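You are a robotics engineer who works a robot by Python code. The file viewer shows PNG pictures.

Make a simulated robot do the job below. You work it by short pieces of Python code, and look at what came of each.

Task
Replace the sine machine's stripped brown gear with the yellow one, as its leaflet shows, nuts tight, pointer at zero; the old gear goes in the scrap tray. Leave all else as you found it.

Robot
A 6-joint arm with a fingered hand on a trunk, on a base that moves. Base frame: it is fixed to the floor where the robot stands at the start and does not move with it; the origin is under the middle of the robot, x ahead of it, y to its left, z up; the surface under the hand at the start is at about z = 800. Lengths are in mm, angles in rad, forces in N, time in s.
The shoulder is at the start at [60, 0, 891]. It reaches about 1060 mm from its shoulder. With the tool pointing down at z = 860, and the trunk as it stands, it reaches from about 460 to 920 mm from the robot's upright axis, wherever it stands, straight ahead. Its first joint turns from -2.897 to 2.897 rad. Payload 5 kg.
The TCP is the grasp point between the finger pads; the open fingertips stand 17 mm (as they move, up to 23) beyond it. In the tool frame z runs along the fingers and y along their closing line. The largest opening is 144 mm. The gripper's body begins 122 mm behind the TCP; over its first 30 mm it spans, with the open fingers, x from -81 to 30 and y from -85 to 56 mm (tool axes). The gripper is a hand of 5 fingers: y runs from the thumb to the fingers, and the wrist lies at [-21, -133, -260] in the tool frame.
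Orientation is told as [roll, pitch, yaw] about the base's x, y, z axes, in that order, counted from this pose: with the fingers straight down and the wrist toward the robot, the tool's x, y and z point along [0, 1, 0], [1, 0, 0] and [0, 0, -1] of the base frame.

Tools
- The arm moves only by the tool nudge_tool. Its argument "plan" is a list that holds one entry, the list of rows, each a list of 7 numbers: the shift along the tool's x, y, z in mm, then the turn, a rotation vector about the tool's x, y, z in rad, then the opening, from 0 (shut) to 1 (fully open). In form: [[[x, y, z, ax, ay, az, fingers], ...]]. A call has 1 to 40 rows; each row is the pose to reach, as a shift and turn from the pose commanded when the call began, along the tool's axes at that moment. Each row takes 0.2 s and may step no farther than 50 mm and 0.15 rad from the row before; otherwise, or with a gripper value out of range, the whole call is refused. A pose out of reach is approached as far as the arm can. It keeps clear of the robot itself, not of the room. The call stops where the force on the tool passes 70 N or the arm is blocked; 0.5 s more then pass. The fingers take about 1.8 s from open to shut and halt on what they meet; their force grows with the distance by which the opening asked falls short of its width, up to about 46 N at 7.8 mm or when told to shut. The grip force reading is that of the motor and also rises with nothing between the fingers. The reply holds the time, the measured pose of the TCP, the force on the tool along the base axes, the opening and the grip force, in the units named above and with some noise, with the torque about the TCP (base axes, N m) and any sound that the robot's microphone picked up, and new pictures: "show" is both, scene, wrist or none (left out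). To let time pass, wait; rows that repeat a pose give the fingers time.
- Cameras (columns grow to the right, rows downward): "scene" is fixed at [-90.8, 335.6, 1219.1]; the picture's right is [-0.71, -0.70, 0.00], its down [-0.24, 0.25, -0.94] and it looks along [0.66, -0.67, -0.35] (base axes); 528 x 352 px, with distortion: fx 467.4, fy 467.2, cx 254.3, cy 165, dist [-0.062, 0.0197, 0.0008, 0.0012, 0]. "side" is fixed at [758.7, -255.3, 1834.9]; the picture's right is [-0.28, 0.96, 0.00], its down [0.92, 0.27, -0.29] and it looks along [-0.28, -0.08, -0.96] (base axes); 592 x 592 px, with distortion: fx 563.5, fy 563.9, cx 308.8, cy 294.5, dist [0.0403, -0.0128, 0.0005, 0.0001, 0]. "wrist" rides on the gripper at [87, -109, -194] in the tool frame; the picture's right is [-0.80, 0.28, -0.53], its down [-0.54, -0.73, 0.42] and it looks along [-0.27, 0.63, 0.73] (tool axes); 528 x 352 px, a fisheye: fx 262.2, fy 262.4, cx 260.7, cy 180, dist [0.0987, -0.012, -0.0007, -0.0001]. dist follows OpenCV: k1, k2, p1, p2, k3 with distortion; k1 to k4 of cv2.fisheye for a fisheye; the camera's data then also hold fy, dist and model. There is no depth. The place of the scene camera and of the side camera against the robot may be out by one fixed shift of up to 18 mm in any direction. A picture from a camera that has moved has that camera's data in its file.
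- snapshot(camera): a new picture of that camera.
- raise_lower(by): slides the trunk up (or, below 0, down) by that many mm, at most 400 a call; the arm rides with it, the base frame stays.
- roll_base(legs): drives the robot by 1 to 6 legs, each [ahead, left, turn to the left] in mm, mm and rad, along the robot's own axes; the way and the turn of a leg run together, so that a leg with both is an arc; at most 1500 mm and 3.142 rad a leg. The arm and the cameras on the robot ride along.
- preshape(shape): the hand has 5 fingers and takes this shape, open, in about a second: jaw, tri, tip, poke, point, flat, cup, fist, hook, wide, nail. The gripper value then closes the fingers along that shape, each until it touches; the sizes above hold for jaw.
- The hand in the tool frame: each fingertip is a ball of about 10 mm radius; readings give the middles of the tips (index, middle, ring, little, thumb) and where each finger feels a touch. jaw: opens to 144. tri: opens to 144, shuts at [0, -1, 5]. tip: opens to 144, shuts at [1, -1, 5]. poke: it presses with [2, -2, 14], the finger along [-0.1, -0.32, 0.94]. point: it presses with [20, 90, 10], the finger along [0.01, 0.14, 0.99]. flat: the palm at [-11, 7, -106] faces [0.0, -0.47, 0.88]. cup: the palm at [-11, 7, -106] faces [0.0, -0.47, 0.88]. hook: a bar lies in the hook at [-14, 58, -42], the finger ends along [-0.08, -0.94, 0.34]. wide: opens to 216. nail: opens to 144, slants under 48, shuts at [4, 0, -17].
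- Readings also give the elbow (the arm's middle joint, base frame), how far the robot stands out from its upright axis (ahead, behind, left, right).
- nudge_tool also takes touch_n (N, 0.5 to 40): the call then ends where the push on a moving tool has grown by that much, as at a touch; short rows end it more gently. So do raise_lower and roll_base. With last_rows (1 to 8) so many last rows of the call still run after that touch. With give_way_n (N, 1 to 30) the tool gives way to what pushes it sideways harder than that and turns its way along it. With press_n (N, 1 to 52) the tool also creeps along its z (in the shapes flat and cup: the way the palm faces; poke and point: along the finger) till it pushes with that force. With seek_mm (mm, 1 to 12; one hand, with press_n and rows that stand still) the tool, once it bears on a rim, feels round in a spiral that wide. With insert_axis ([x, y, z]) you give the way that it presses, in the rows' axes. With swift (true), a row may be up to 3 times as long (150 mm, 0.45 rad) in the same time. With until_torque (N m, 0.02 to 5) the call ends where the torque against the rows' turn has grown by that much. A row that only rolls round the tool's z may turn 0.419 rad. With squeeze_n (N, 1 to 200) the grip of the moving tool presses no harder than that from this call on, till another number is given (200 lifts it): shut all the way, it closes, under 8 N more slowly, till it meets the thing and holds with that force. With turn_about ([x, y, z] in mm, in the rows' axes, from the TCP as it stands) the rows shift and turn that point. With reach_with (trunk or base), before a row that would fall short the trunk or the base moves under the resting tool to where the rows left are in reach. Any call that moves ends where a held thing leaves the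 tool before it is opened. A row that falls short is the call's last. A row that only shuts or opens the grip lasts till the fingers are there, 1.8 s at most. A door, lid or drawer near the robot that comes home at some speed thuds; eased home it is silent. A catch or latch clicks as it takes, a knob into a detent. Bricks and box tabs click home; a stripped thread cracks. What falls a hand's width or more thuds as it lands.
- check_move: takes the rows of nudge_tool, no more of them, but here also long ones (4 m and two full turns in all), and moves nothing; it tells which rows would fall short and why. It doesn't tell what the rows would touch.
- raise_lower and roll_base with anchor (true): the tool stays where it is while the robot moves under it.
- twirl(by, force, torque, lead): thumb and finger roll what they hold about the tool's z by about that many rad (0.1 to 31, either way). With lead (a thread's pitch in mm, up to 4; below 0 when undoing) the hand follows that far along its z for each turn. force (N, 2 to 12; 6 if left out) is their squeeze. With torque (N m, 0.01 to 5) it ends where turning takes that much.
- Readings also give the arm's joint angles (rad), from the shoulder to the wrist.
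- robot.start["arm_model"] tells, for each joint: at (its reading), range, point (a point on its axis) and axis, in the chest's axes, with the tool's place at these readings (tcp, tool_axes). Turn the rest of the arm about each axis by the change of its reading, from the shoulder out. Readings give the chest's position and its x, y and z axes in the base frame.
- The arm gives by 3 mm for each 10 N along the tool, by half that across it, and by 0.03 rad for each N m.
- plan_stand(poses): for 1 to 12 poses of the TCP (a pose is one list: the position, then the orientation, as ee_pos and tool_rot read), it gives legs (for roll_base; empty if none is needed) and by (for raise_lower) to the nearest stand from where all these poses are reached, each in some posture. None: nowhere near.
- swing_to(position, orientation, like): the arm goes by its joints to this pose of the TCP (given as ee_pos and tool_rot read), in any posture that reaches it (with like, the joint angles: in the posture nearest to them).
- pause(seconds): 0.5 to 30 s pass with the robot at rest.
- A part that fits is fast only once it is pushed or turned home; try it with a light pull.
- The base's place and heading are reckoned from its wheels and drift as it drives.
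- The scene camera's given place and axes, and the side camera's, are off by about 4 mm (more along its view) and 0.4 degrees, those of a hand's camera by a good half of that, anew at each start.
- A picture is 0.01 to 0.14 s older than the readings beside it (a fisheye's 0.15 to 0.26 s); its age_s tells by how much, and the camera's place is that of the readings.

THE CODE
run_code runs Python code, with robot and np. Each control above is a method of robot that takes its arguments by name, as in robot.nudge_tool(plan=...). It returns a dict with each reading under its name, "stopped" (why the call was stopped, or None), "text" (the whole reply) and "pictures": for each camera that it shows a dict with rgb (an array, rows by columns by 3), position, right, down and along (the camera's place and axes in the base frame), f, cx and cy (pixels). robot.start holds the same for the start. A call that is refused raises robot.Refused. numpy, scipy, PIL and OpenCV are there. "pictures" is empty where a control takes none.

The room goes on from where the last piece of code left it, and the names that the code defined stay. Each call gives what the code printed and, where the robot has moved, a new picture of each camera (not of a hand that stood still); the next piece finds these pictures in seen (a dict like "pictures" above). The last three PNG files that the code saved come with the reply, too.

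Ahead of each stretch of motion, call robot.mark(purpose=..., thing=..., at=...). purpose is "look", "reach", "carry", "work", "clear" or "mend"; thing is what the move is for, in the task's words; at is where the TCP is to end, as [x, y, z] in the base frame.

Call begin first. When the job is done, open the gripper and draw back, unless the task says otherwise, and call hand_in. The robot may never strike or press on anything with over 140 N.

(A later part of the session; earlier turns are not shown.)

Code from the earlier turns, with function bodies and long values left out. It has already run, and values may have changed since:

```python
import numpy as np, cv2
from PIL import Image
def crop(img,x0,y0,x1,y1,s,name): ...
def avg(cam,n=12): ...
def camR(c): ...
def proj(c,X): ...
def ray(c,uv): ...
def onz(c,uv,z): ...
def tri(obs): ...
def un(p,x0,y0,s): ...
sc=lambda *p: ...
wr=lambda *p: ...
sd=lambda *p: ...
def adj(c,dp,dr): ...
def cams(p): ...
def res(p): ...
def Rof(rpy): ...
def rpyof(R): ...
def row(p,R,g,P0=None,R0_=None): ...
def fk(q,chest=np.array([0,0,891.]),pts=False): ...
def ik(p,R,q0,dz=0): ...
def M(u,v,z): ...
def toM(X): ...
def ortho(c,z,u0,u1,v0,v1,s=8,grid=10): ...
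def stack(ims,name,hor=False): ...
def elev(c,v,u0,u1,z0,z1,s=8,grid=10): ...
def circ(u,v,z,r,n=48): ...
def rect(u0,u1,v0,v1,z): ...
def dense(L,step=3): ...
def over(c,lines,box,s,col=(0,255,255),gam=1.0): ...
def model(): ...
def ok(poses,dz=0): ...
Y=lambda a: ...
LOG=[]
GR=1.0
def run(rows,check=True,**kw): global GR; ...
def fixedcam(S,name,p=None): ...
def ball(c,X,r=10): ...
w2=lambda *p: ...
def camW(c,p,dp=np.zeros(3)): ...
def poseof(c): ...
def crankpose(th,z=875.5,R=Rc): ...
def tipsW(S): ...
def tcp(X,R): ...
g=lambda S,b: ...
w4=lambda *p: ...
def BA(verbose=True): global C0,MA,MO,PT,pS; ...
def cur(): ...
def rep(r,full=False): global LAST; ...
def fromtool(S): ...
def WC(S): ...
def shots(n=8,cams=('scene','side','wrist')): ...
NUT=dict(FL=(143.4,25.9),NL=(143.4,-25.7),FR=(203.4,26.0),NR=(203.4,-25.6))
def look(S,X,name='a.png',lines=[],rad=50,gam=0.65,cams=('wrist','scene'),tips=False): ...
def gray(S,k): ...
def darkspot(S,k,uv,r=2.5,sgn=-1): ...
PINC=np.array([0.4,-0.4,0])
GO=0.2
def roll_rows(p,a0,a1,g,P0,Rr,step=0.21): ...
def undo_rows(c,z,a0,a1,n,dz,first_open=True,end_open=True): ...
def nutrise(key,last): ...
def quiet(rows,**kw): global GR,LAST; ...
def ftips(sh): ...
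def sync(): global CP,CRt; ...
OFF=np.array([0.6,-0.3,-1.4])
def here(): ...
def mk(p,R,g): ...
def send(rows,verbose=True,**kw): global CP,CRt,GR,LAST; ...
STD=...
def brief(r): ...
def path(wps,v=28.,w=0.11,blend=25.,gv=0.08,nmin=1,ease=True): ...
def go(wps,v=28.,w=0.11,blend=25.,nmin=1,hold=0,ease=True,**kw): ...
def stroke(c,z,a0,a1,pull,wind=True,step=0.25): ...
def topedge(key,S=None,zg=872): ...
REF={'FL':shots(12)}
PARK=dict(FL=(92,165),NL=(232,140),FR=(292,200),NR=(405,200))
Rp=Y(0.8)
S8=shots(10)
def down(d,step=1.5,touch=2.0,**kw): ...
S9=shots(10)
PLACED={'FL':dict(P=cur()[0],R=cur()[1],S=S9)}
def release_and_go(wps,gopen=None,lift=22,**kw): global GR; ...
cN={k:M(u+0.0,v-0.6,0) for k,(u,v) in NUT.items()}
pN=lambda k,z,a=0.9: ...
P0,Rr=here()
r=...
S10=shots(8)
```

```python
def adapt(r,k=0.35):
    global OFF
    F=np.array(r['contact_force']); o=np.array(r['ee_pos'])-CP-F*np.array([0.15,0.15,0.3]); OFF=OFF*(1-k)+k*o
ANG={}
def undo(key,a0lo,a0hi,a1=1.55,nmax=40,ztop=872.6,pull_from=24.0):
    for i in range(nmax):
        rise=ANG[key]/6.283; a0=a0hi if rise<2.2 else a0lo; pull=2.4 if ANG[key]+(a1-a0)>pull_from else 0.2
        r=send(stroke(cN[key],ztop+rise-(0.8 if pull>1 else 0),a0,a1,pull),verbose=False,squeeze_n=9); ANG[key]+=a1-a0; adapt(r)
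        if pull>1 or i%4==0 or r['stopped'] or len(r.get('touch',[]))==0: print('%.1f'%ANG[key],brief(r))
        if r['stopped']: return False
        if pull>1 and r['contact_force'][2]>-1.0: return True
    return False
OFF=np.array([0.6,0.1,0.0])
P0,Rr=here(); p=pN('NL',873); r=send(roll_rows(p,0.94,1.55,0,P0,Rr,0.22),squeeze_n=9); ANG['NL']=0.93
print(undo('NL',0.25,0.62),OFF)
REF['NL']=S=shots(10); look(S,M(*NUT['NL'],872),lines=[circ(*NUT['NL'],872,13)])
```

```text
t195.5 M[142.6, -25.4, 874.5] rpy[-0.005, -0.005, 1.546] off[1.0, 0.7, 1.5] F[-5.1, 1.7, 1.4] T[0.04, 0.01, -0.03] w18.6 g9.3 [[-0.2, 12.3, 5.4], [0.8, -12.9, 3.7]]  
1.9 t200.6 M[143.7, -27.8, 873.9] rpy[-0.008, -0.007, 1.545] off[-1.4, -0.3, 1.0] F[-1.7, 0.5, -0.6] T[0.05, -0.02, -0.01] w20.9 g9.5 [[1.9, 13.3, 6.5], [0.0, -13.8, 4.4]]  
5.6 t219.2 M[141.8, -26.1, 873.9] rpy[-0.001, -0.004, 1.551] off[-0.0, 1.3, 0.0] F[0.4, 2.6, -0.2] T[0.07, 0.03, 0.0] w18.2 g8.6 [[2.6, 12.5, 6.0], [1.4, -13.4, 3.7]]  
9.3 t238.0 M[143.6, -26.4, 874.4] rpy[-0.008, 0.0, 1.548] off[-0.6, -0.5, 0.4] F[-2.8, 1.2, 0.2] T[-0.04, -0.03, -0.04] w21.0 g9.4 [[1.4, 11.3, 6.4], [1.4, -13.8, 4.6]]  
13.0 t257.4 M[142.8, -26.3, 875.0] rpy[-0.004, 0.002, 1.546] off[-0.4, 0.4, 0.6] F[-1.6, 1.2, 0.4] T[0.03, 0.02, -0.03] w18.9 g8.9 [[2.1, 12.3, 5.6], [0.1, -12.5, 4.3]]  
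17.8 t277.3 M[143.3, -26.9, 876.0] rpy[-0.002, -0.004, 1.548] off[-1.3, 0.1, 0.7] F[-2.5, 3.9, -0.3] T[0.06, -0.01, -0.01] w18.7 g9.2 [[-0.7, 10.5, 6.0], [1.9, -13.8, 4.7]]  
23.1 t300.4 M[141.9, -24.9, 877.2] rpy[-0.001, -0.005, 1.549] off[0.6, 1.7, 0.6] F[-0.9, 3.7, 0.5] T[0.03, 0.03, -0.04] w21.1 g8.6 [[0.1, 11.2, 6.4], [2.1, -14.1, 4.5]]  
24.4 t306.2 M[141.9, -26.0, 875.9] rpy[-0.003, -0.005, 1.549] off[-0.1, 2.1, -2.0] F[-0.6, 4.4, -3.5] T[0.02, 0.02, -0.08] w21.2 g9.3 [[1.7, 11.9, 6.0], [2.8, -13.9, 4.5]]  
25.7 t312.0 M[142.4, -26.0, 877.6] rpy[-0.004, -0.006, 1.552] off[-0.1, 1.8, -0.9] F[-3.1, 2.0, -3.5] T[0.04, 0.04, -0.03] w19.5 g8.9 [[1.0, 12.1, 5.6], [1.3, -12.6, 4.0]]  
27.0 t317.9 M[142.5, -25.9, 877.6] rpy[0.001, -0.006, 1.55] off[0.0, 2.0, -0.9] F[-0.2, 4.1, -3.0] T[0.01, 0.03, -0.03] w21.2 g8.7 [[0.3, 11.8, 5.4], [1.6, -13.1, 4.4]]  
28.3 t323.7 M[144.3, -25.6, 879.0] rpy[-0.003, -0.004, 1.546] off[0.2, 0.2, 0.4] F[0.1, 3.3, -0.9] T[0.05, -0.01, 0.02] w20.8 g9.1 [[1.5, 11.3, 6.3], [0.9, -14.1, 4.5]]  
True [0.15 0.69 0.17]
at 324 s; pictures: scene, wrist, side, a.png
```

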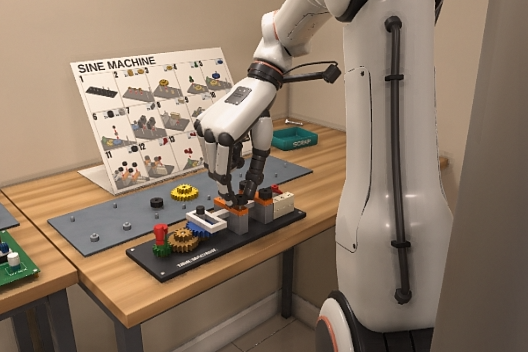

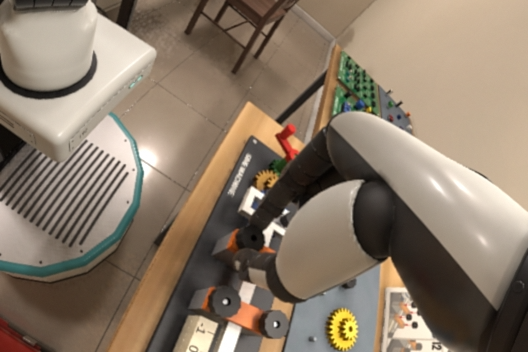

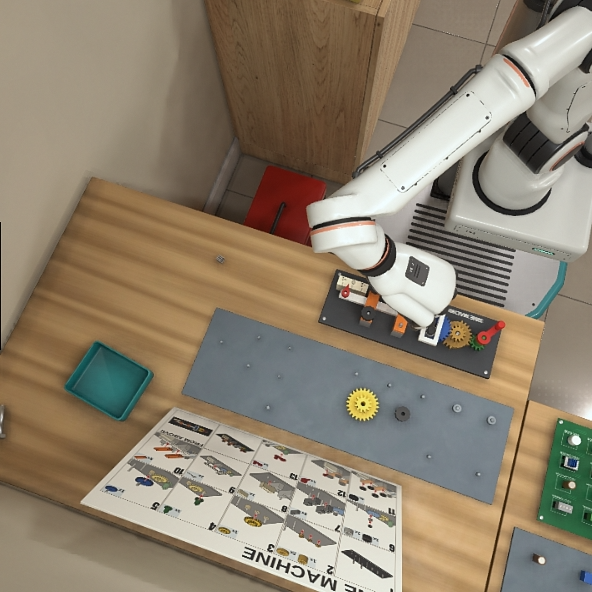

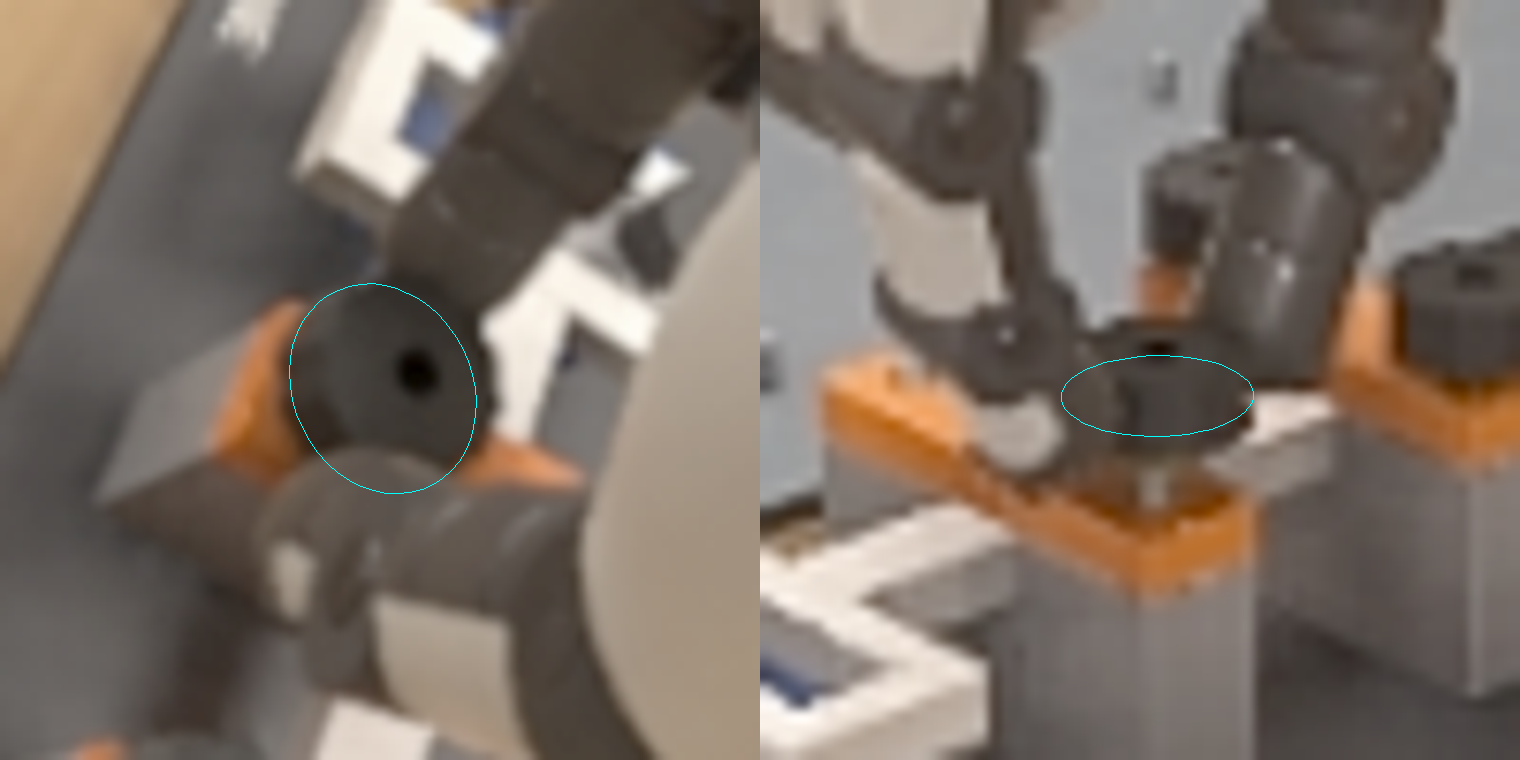

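```python
NM=dict(FL='nut (far left)',NL='nut (near left)',FR='nut (far right)',NR='nut (near right)')
def park_nut(key,Rp=Y(0.8)):
    P0,Rr=here(); F=np.array(LAST['contact_force']); d=np.r_[F[:2]*0.28,0]; u,v=PARK[key]
    robot.mark(purpose='carry',thing=NM[key],at=M(u,v,824).tolist())
    a=M(u,v,0)-P0; a[2]=0; a/=np.linalg.norm(a)
    r=go([(P0+d+[0,0,3],Rr,0,3),(P0+d+[0,0,25],Rr,0,8),(M(u,v,897)-a*45,Y(rpyof(Rp)[2]+0.12),0),(M(u,v,865),Rp,0),(M(u,v,830),Rp,0,15)],blend=12)
    if r['stopped'] or r['width']<12: raise RuntimeError('lost?')
    r=down(12); S=shots(8); PLACED[key]=dict(P=cur()[0],R=cur()[1],S=S); return r
def leave_to_nut(key,prev,a0,z=872.3):
    P0,Rr=here(); robot.mark(purpose='clear',thing=NM[prev],at=(P0+[0,0,30]).tolist()); send([mk(P0,Rr,0.23)])
    robot.mark(purpose='reach',thing=NM[key],at=pN(key,z).tolist())
    a=pN(key,0)-P0; a[2]=0; a/=np.linalg.norm(a)
    r=go([(P0+[0,0,30],Rr,0.23,14),(np.r_[(P0+a*45)[:2],900],Y((a0+rpyof(Rr)[2])/2),0.23),(pN(key,905),Y(a0),0.23),(pN(key,886),Y(a0),0.23,10),(pN(key,z),Y(a0),0.23,6)],blend=15)
    adapt(r,0.6); return r
park_nut('NL')
leave_to_nut('FR','NL',0.25)
S=shots(8); look(S,M(*NUT['FR'],868),lines=[circ(*NUT['FR'],872,13)])
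```

```text
t327.5 M[233.6, 140.6, 828.8] rpy[0.001, 0.004, 0.801] off[0.7, -0.9, -1.0] F[0.0, 0.5, -0.2] T[0.02, 0.02, -0.02] w20.9 g8.9 [[2.3, 11.6, 5.8], [1.5, -13.1, 4.2]]  
t329.2 M[233.2, 140.5, 822.7] rpy[0.001, 0.002, 0.801] off[0.6, -0.5, -1.6] F[0.8, 0.2, 0.2] T[0.04, -0.06, 0.02] w21.5 g9.1 [[1.4, 11.6, 7.0], [1.2, -14.1, 3.9]] {'stopped in row 6': "the force on the tool changed by as much as was asked; the commanded pose now lies on the row's line, as far along as the tool got"} stopped in row 6: the force on the tool changed by as much as was asked; the commanded pos
t330.6 M[233.4, 140.3, 822.8] rpy[0.001, 0.002, 0.801] off[0.4, -0.7, -1.5] F[0.4, 0.3, 0.2] T[0.06, -0.01, -0.01] w32.3 g0.0 [[4.6, 28.3, 18.6]] {'mean force': [-0.1, -0.19, 0.6]} 
t333.6 M[204.7, 25.7, 872.9] rpy[0.0, 0.002, 0.248] off[-0.2, -0.7, 0.8] F[-1.0, 0.4, 2.5] T[0.0, 0.13, 0.04] w32.4 g0.1 [[4.6, -32.6, 18.2]]
at 334 s; pictures: scene, wrist, side, a.png
```

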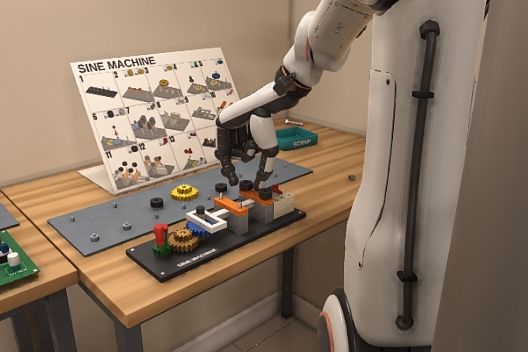

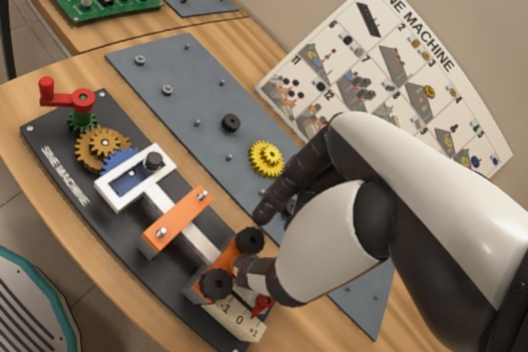

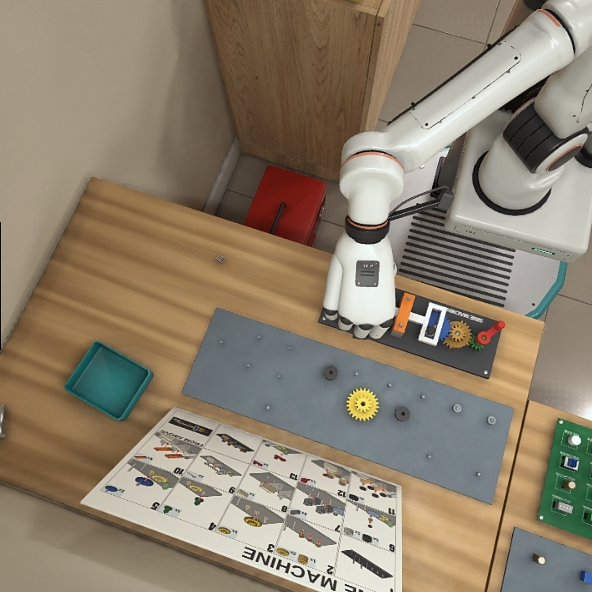

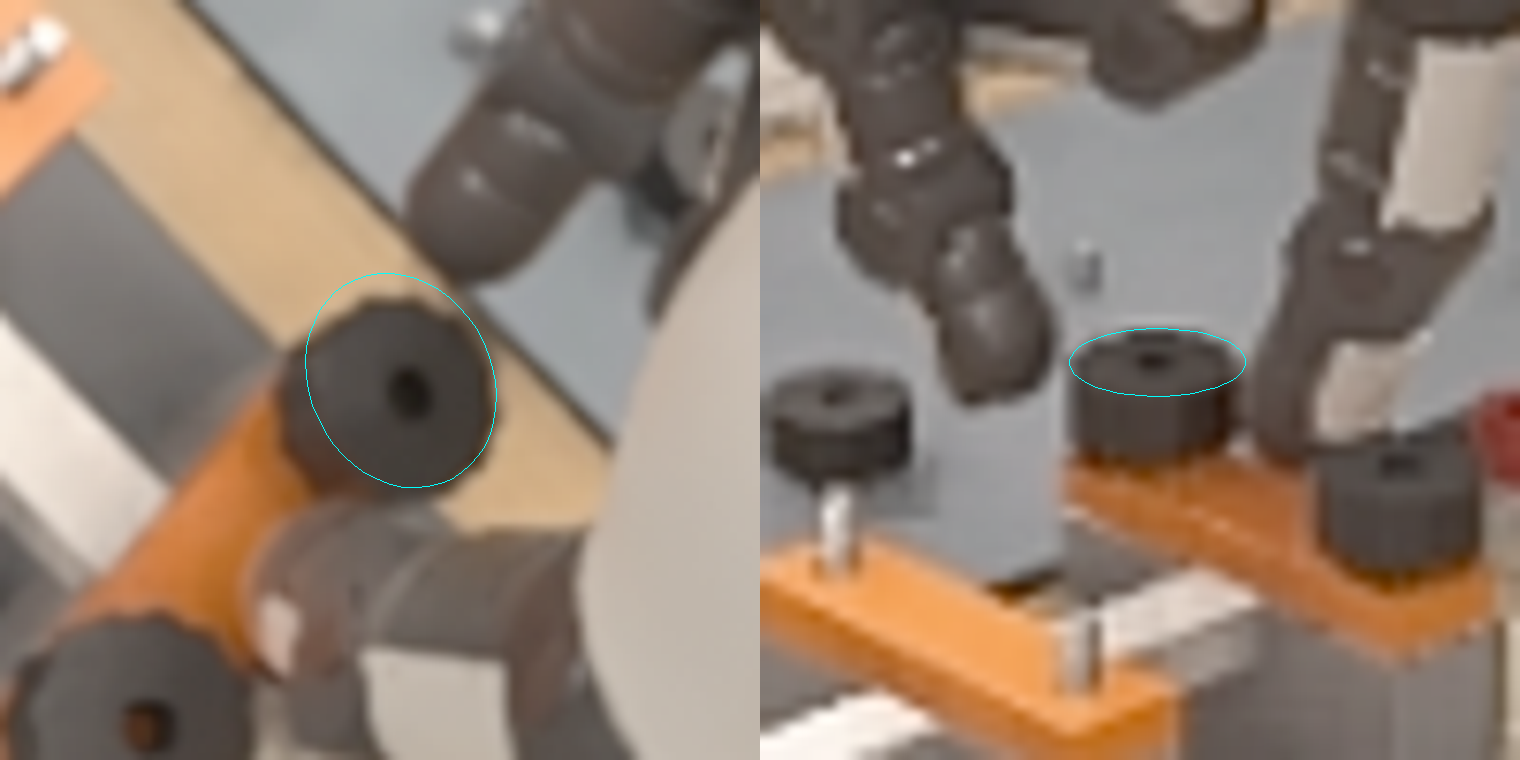

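```python
SFR=S
def undo(key,a0=0.25,a1=1.55,nmax=40,pull_from=25.5,first=False):
    for i in range(nmax):
        rise=ANG[key]/6.283; pull=2.4 if ANG[key]+(a1-a0)>pull_from else 0.2
        r=send(stroke(cN[key],max(874.0,871.4+rise),a0,a1,pull,wind=not(first and i==0)),verbose=False,squeeze_n=13 if ANG[key]==0 else 9); ANG[key]+=a1-a0; adapt(r)
        if pull>1 or i%5==0 or r['stopped'] or len(r.get('touch',[]))==0: print('%.1f'%ANG[key],brief(r))
        if r['stopped']: return False
        if pull>1 and r['contact_force'][2]>-1.0: return True
    return False
robot.mark(purpose='work',thing=NM['FR'],at=pN('FR',879).tolist())
cN['FR']=M(203.4,25.2,0); ANG['FR']=0
print(undo('FR',first=True),OFF)
REF['FR']=S=shots(10); look(S,M(*NUT['FR'],872),lines=[circ(*NUT['FR'],872,13)])
```

```text
1.3 t335.8 M[202.8, 25.2, 874.1] rpy[-0.002, 0.001, 1.552] off[-0.5, 0.4, -0.0] F[-2.6, 1.1, 0.6] T[0.02, 0.02, -0.01] w19.8 g12.9 [[0.5, 11.9, 6.3], [0.7, -13.1, 4.5]]  
7.8 t361.4 M[202.7, 25.5, 874.7] rpy[-0.004, -0.002, 1.545] off[-0.0, 0.7, 0.5] F[-1.8, 0.9, 1.1] T[0.01, 0.01, -0.03] w20.0 g8.8 [[2.0, 12.4, 5.5], [0.4, -14.0, 4.4]]  
14.3 t386.9 M[203.9, 25.9, 874.0] rpy[-0.005, -0.002, 1.553] off[0.7, -0.4, -0.4] F[-2.7, 0.9, -0.7] T[-0.04, 0.02, 0.0] w18.7 g9.0 [[0.3, 12.4, 5.7], [1.7, -12.6, 3.9]]  
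20.8 t412.0 M[204.9, 26.3, 874.3] rpy[-0.002, -0.003, 1.552] off[1.8, -1.3, -1.2] F[-2.0, 2.0, 0.0] T[0.03, -0.01, -0.03] w22.5 g8.8 [[-0.1, 13.1, 5.5], [0.9, -12.1, 4.5]]  
26.0 t432.9 M[203.3, 25.6, 877.5] rpy[-0.003, -0.003, 1.551] off[-0.1, 0.0, -0.7] F[-0.3, 0.2, -5.2] T[-0.05, -0.04, -0.05] w23.2 g8.9 [[0.2, 13.1, 4.6], [0.6, -13.4, 4.5]]  
27.3 t437.7 M[204.0, 26.1, 877.6] rpy[-0.001, -0.005, 1.548] off[0.3, -0.7, -0.3] F[-2.4, 0.7, 0.3] T[0.02, 0.04, 0.02] w17.7 g9.1 [[0.5, 12.2, 5.5], [0.3, -12.1, 4.1]]  
True [ 0.23 -0.27 -0.11]
at 438 s; pictures: scene, wrist, side, a.png
```

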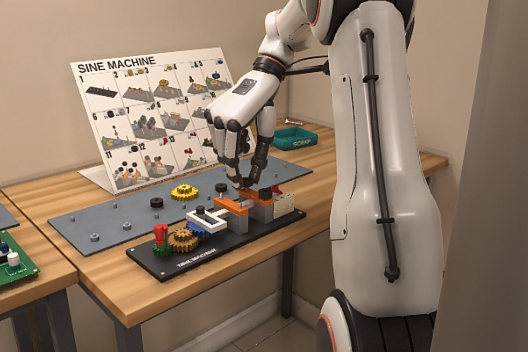

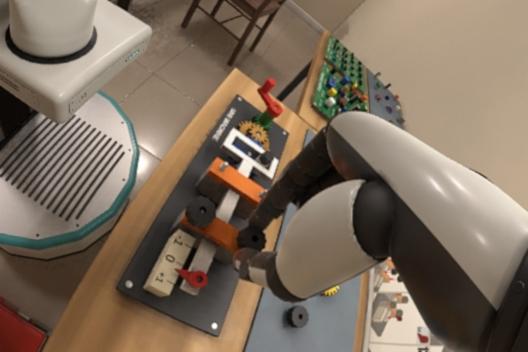

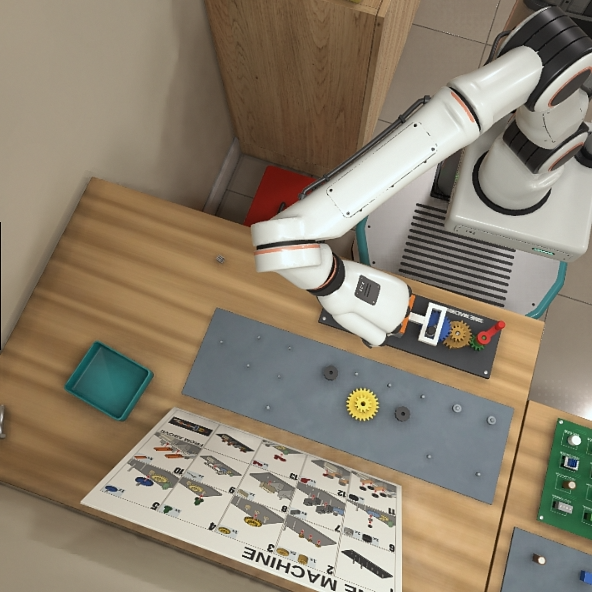

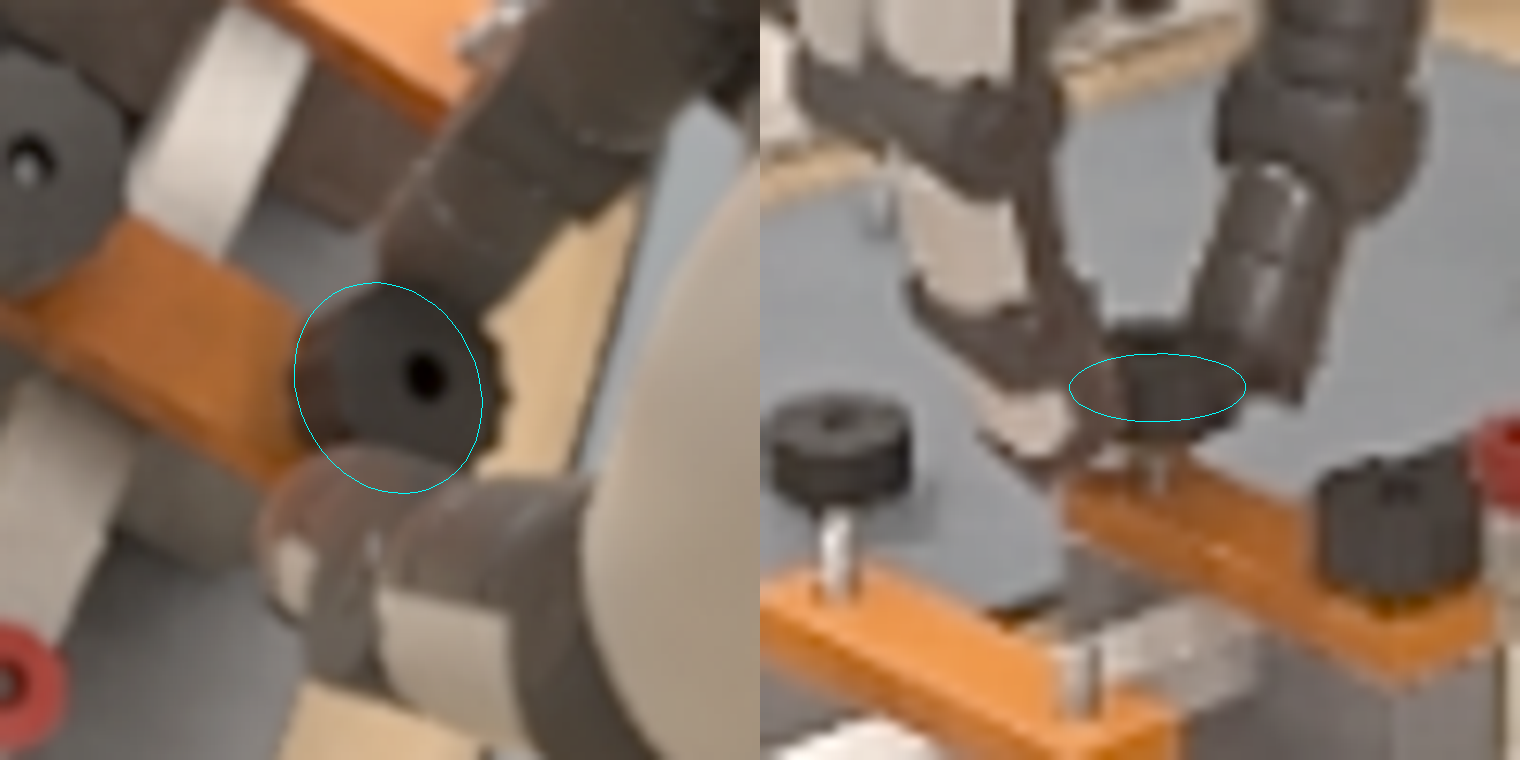

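```python
PARK['FR']=(278,203); PARK['NR']=(403,203)
STD=STD+tuple('stopped in row %d'%i for i in range(1,41))
park_nut('FR')
cN['NR']=M(203.4,-26.2,0)
leave_to_nut('NR','FR',0.25,z=874.3)
SNR=shots(8); look(SNR,M(*NUT['NR'],868),lines=[circ(*NUT['NR'],872,13)],name='b.png')
robot.mark(purpose='work',thing=NM['NR'],at=pN('NR',879).tolist())
ANG['NR']=0
print(undo('NR',first=True),OFF)
REF['NR']=S=shots(10); look(S,M(*NUT['NR'],872),lines=[circ(*NUT['NR'],872,13)])
```

```text
t441.3 M[279.9, 200.8, 829.2] rpy[0.006, 0.003, 0.805] off[-2.1, -2.1, -0.9] F[-0.6, -0.2, -0.3] T[0.01, -0.01, 0.0] w17.7 g9.2 [[1.6, 12.5, 6.3], [0.0, -13.3, 4.3]]  
t443.0 M[277.9, 203.5, 824.8] rpy[-0.002, 0.002, 0.805] off[0.6, -0.2, 0.1] F[-0.2, -0.3, 1.8] T[0.02, -0.02, 0.0] w17.7 g9.4 [[1.9, 13.6, 7.7], [0.6, -12.5, 3.2]]  stopped in row 6: the force on the tool changed by as much as was asked; the commanded pos
t445.0 M[277.9, 203.4, 824.6] rpy[-0.002, 0.004, 0.805] off[0.5, -0.2, -0.1] F[-0.6, 1.4, -0.3] T[0.01, -0.03, 0.0] w33.6 g0.1  {'mean force': [-0.15, 0.1, 0.33]} 
t449.4 M[202.7, -26.7, 874.0] rpy[0.003, -0.004, 0.252] off[-0.8, 0.4, -0.4] F[-0.7, -0.2, -0.3] T[0.04, 0.0, 0.0] w33.3 g0.0   
1.3 t452.2 M[201.5, -27.1, 875.0] rpy[0.005, 0.001, 1.513] off[-1.7, 2.0, 0.6] F[-5.2, 0.7, 0.5] T[0.03, 0.01, -0.04] w17.9 g12.9 [[1.5, 11.8, 6.3], [1.6, -14.4, 4.1]]  
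7.8 t482.8 M[199.9, -28.4, 872.7] rpy[0.006, -0.006, 1.505] off[-2.3, 4.7, -1.8] F[-14.9, 10.9, 1.6] T[0.13, 0.11, -0.08] w10.6 g9.0 [[1.7, 9.2, 8.3], [3.1, -15.2, 4.4]]  
14.3 t512.1 M[202.1, -25.3, 874.3] rpy[0.001, -0.001, 1.51] off[1.5, 3.4, -0.4] F[0.3, 4.4, 1.6] T[0.08, 0.0, -0.01] w18.0 g9.1 [[2.6, 12.2, 6.0], [0.3, -13.8, 3.9]]  
20.8 t537.9 M[203.9, -25.7, 875.0] rpy[0.004, 0.005, 1.509] off[1.2, 0.9, -0.5] F[-0.6, 1.6, 0.8] T[0.02, 0.0, 0.0] w19.0 g9.1 [[0.1, 12.6, 5.6], [2.6, -12.4, 3.4]]  
26.0 t558.1 M[201.7, -25.7, 876.8] rpy[0.001, 0.008, 1.509] off[1.7, 2.9, -1.8] F[-1.4, 1.6, -2.0] T[0.0, 0.02, -0.06] w19.7 g9.1 [[1.6, 12.1, 6.0], [2.5, -13.1, 3.6]]  
27.3 t563.2 M[201.8, -25.9, 876.6] rpy[0.002, 0.008, 1.51] off[1.6, 3.3, -2.3] F[-1.3, 1.7, -3.4] T[0.02, -0.04, -0.03] w20.8 g9.0 [[0.3, 12.2, 5.3], [1.7, -12.6, 4.2]]  
28.6 t568.7 M[203.0, -25.7, 878.2] rpy[0.003, 0.004, 1.508] off[1.7, 2.5, -1.1] F[-0.1, 1.5, 0.3] T[0.04, 0.0, 0.0] w19.9 g9.1 [[2.2, 12.9, 5.9], [1.9, -13.2, 4.3]]  
True [ 1.77  2.25 -1.13]
at 569 s; pictures: scene, wrist, side, b.png, a.png
```

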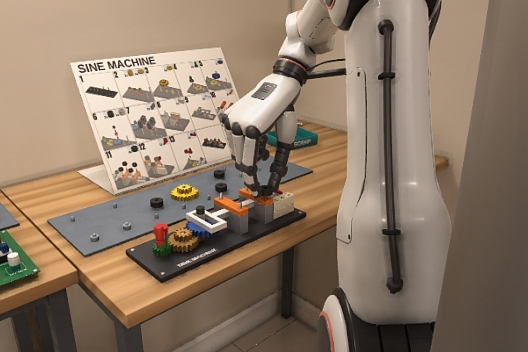

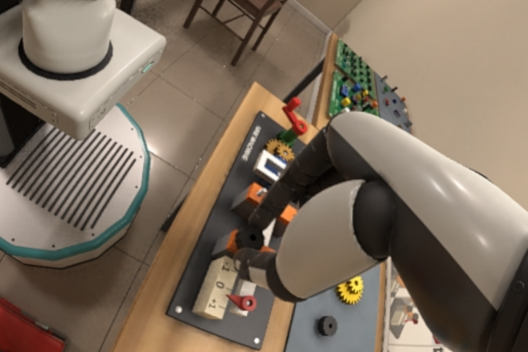

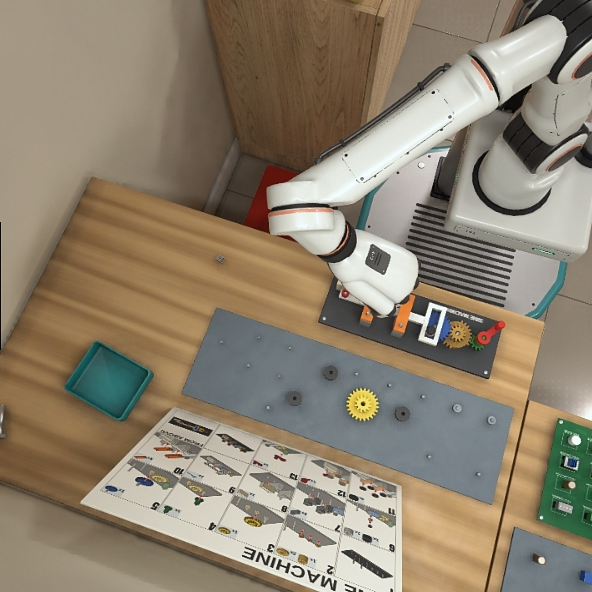

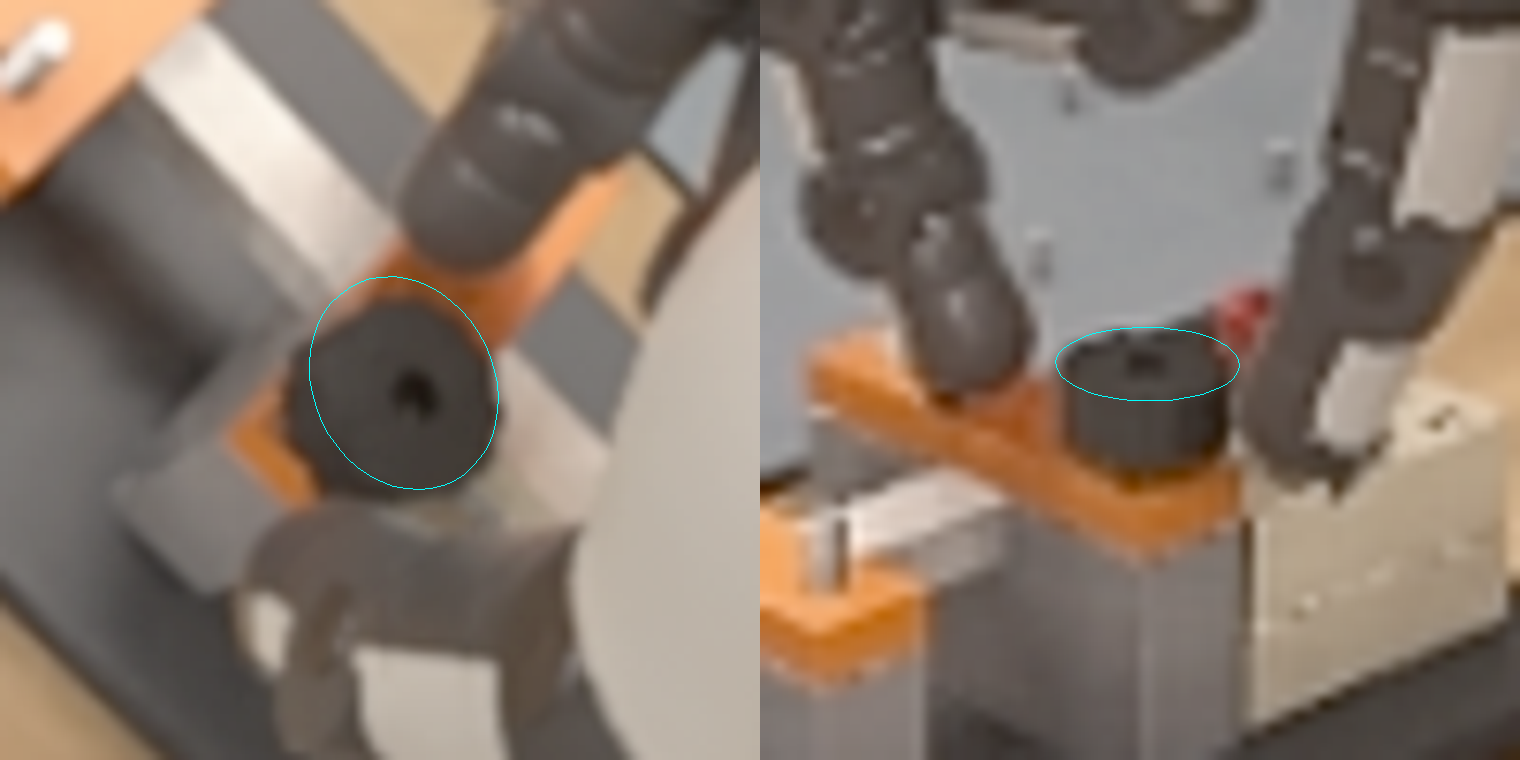

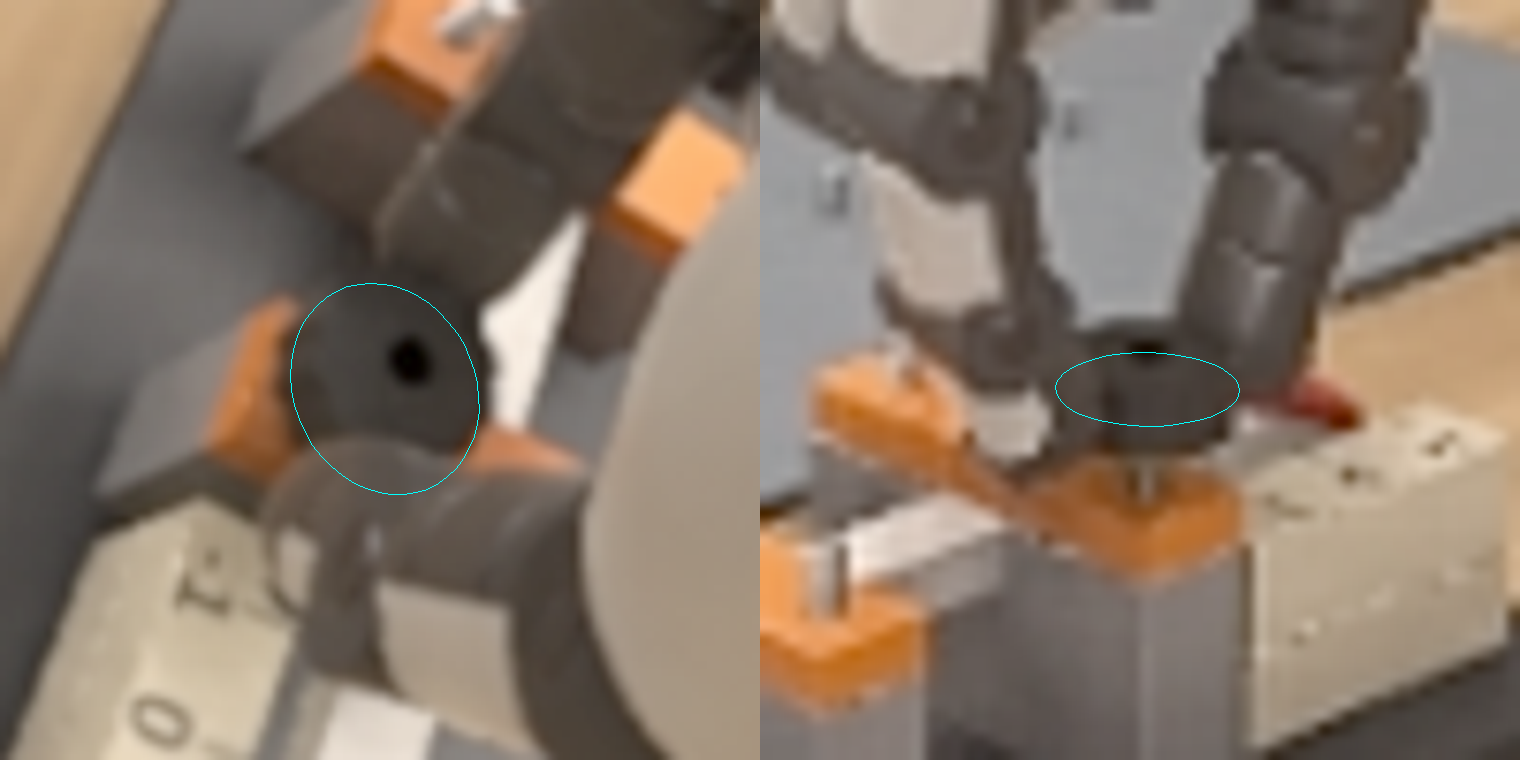

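```python
print([ (np.round(L['contact_force']).astype(int).tolist(),L['joint angles'][6]) for L in LOG[-22:]])
old=CP.copy(); oR=CRt.copy(); print(sync(),CP-old,rpyof(CRt),rpyof(oR))
OFF=np.array(LAST['ee_pos'])-CP; print(OFF)
def park_nut(key,Rp=Y(0.8)):
    global OFF
    P0,Rr=cur(); F=np.array(LAST['contact_force']); d=np.r_[F[:2]*0.28,0]; u,v=PARK[key]; Rr=Y(min(rpyof(Rr)[2],1.48))
    robot.mark(purpose='carry',thing=NM[key],at=M(u,v,824).tolist())
    a=M(u,v,0)-P0; a[2]=0; a/=np.linalg.norm(a); do=OFF-np.array([0.3,-0.2,-0.5])
    r=go([(P0+d+[0,0,3],Rr,0,3),(P0+d+[0,0,25],Rr,0,8),(M(u,v,897)-a*45,Y(rpyof(Rp)[2]+0.05),0),(M(u,v,865)+do,Rp,0),(M(u,v,830)+do,Rp,0,15)],blend=12)
    OFF=OFF-do
    if r['stopped'] or r['width']<12: raise RuntimeError('lost?')
    r=down(12); S=shots(8); PLACED[key]=dict(P=cur()[0],R=cur()[1],S=S); return r
park_nut('NR',Y(0.6))
```

```text
[([-5, 1, 0], -3.016), ([-4, 6, 0], -3.012), ([-3, 4, 1], -3.007), ([-14, 8, 1], -3.004), ([-4, 4, 1], -3.005), ([-15, 11, 2], -3.009), ([-2, 4, -1], -3.012), ([0, 2, 0], -3.009), ([-2, 4, 1], -3.018), ([-1, 4, 0], -3.007), ([0, 4, 2], -3.018), ([-1, 2, -1], -3.012), ([-3, 3, 2], -3.014), ([-1, 2, 1], -3.007), ([-1, 2, 2], -3.012), ([-1, 2, 1], -3.011), ([-2, 1, 1], -3.011), ([-1, 2, 2], -3.018), ([-2, 1, 2], -3.014), ([-1, 2, -2], -3.009), ([-1, 2, -3], -3.009), ([0, 2, 0], -3.012)]
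(array([-0.98, -1.51,  0.41, -0.  , -0.  ,  0.01]), np.float64(0.8918098855744044)) [ 0.72  1.01 -0.65] [0.   0.01 1.51] [0.   0.   1.55]
[ 0.98  1.51 -0.41]
t573.2 M[403.8, 203.3, 829.6] rpy[0.0, -0.002, 0.6] off[0.6, -1.0, -0.9] F[-1.1, -0.3, -0.7] T[0.0, -0.01, 0.03] w19.9 g8.2 [[1.6, 12.5, 5.3], [1.6, -13.9, 4.0]]  
t575.0 M[403.4, 204.0, 823.7] rpy[0.0, -0.003, 0.6] off[1.4, -0.4, -0.9] F[0.0, 0.5, 1.0] T[0.06, -0.01, -0.02] w19.9 g9.5 [[3.3, 13.7, 8.0], [2.2, -14.9, 3.9]]  stopped in row 7: the force on the tool changed by as much as was asked; the commanded pos
at 575 s; pictures: scene, wrist, side
```

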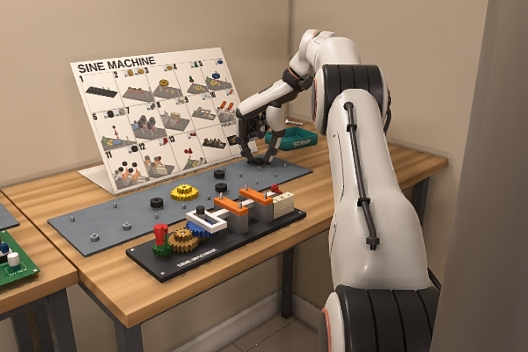

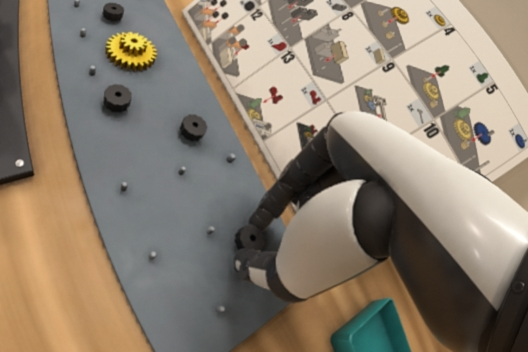

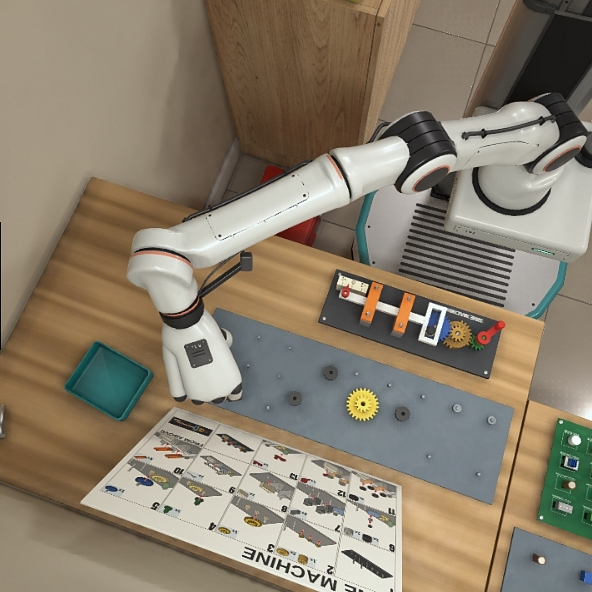

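```python
S11=shots(30); c=WC(S11)
# rectify the leaflet
bl=np.array([741.6,-92.6,803.])+[4,-1.5,0]; br=np.array([726.9,-509.4,803.])+[4,-1.5,0]; tr=np.array([875.3,-518,1066.3])+[4,-1.5,0]
def sheet(c,s=3.4):
    e1=br-bl; L1=np.linalg.norm(e1); e1/=L1; e2=tr-br; e2-=e1*(e2@e1); L2=np.linalg.norm(e2); e2/=L2
    aa,bb=np.meshgrid(np.arange(0,L1,1/s),np.arange(L2,0,-1/s)); X=bl+aa.reshape(-1,1)*e1+bb.reshape(-1,1)*e2
    uv=proj(c,X).astype(np.float32); return Image.fromarray(cv2.remap(c['rgb'],uv[:,0].reshape(aa.shape),uv[:,1].reshape(aa.shape),cv2.INTER_CUBIC))
sheet(c).save('a.png'); sheet(WC(SFR)).save('b.png')
over(fixedcam(S11,'scene'),[],(135,160,315,270),8,gam=0.7).save('c.png')
```

```text
at 575 s; pictures: a.png, b.png, c.png
```

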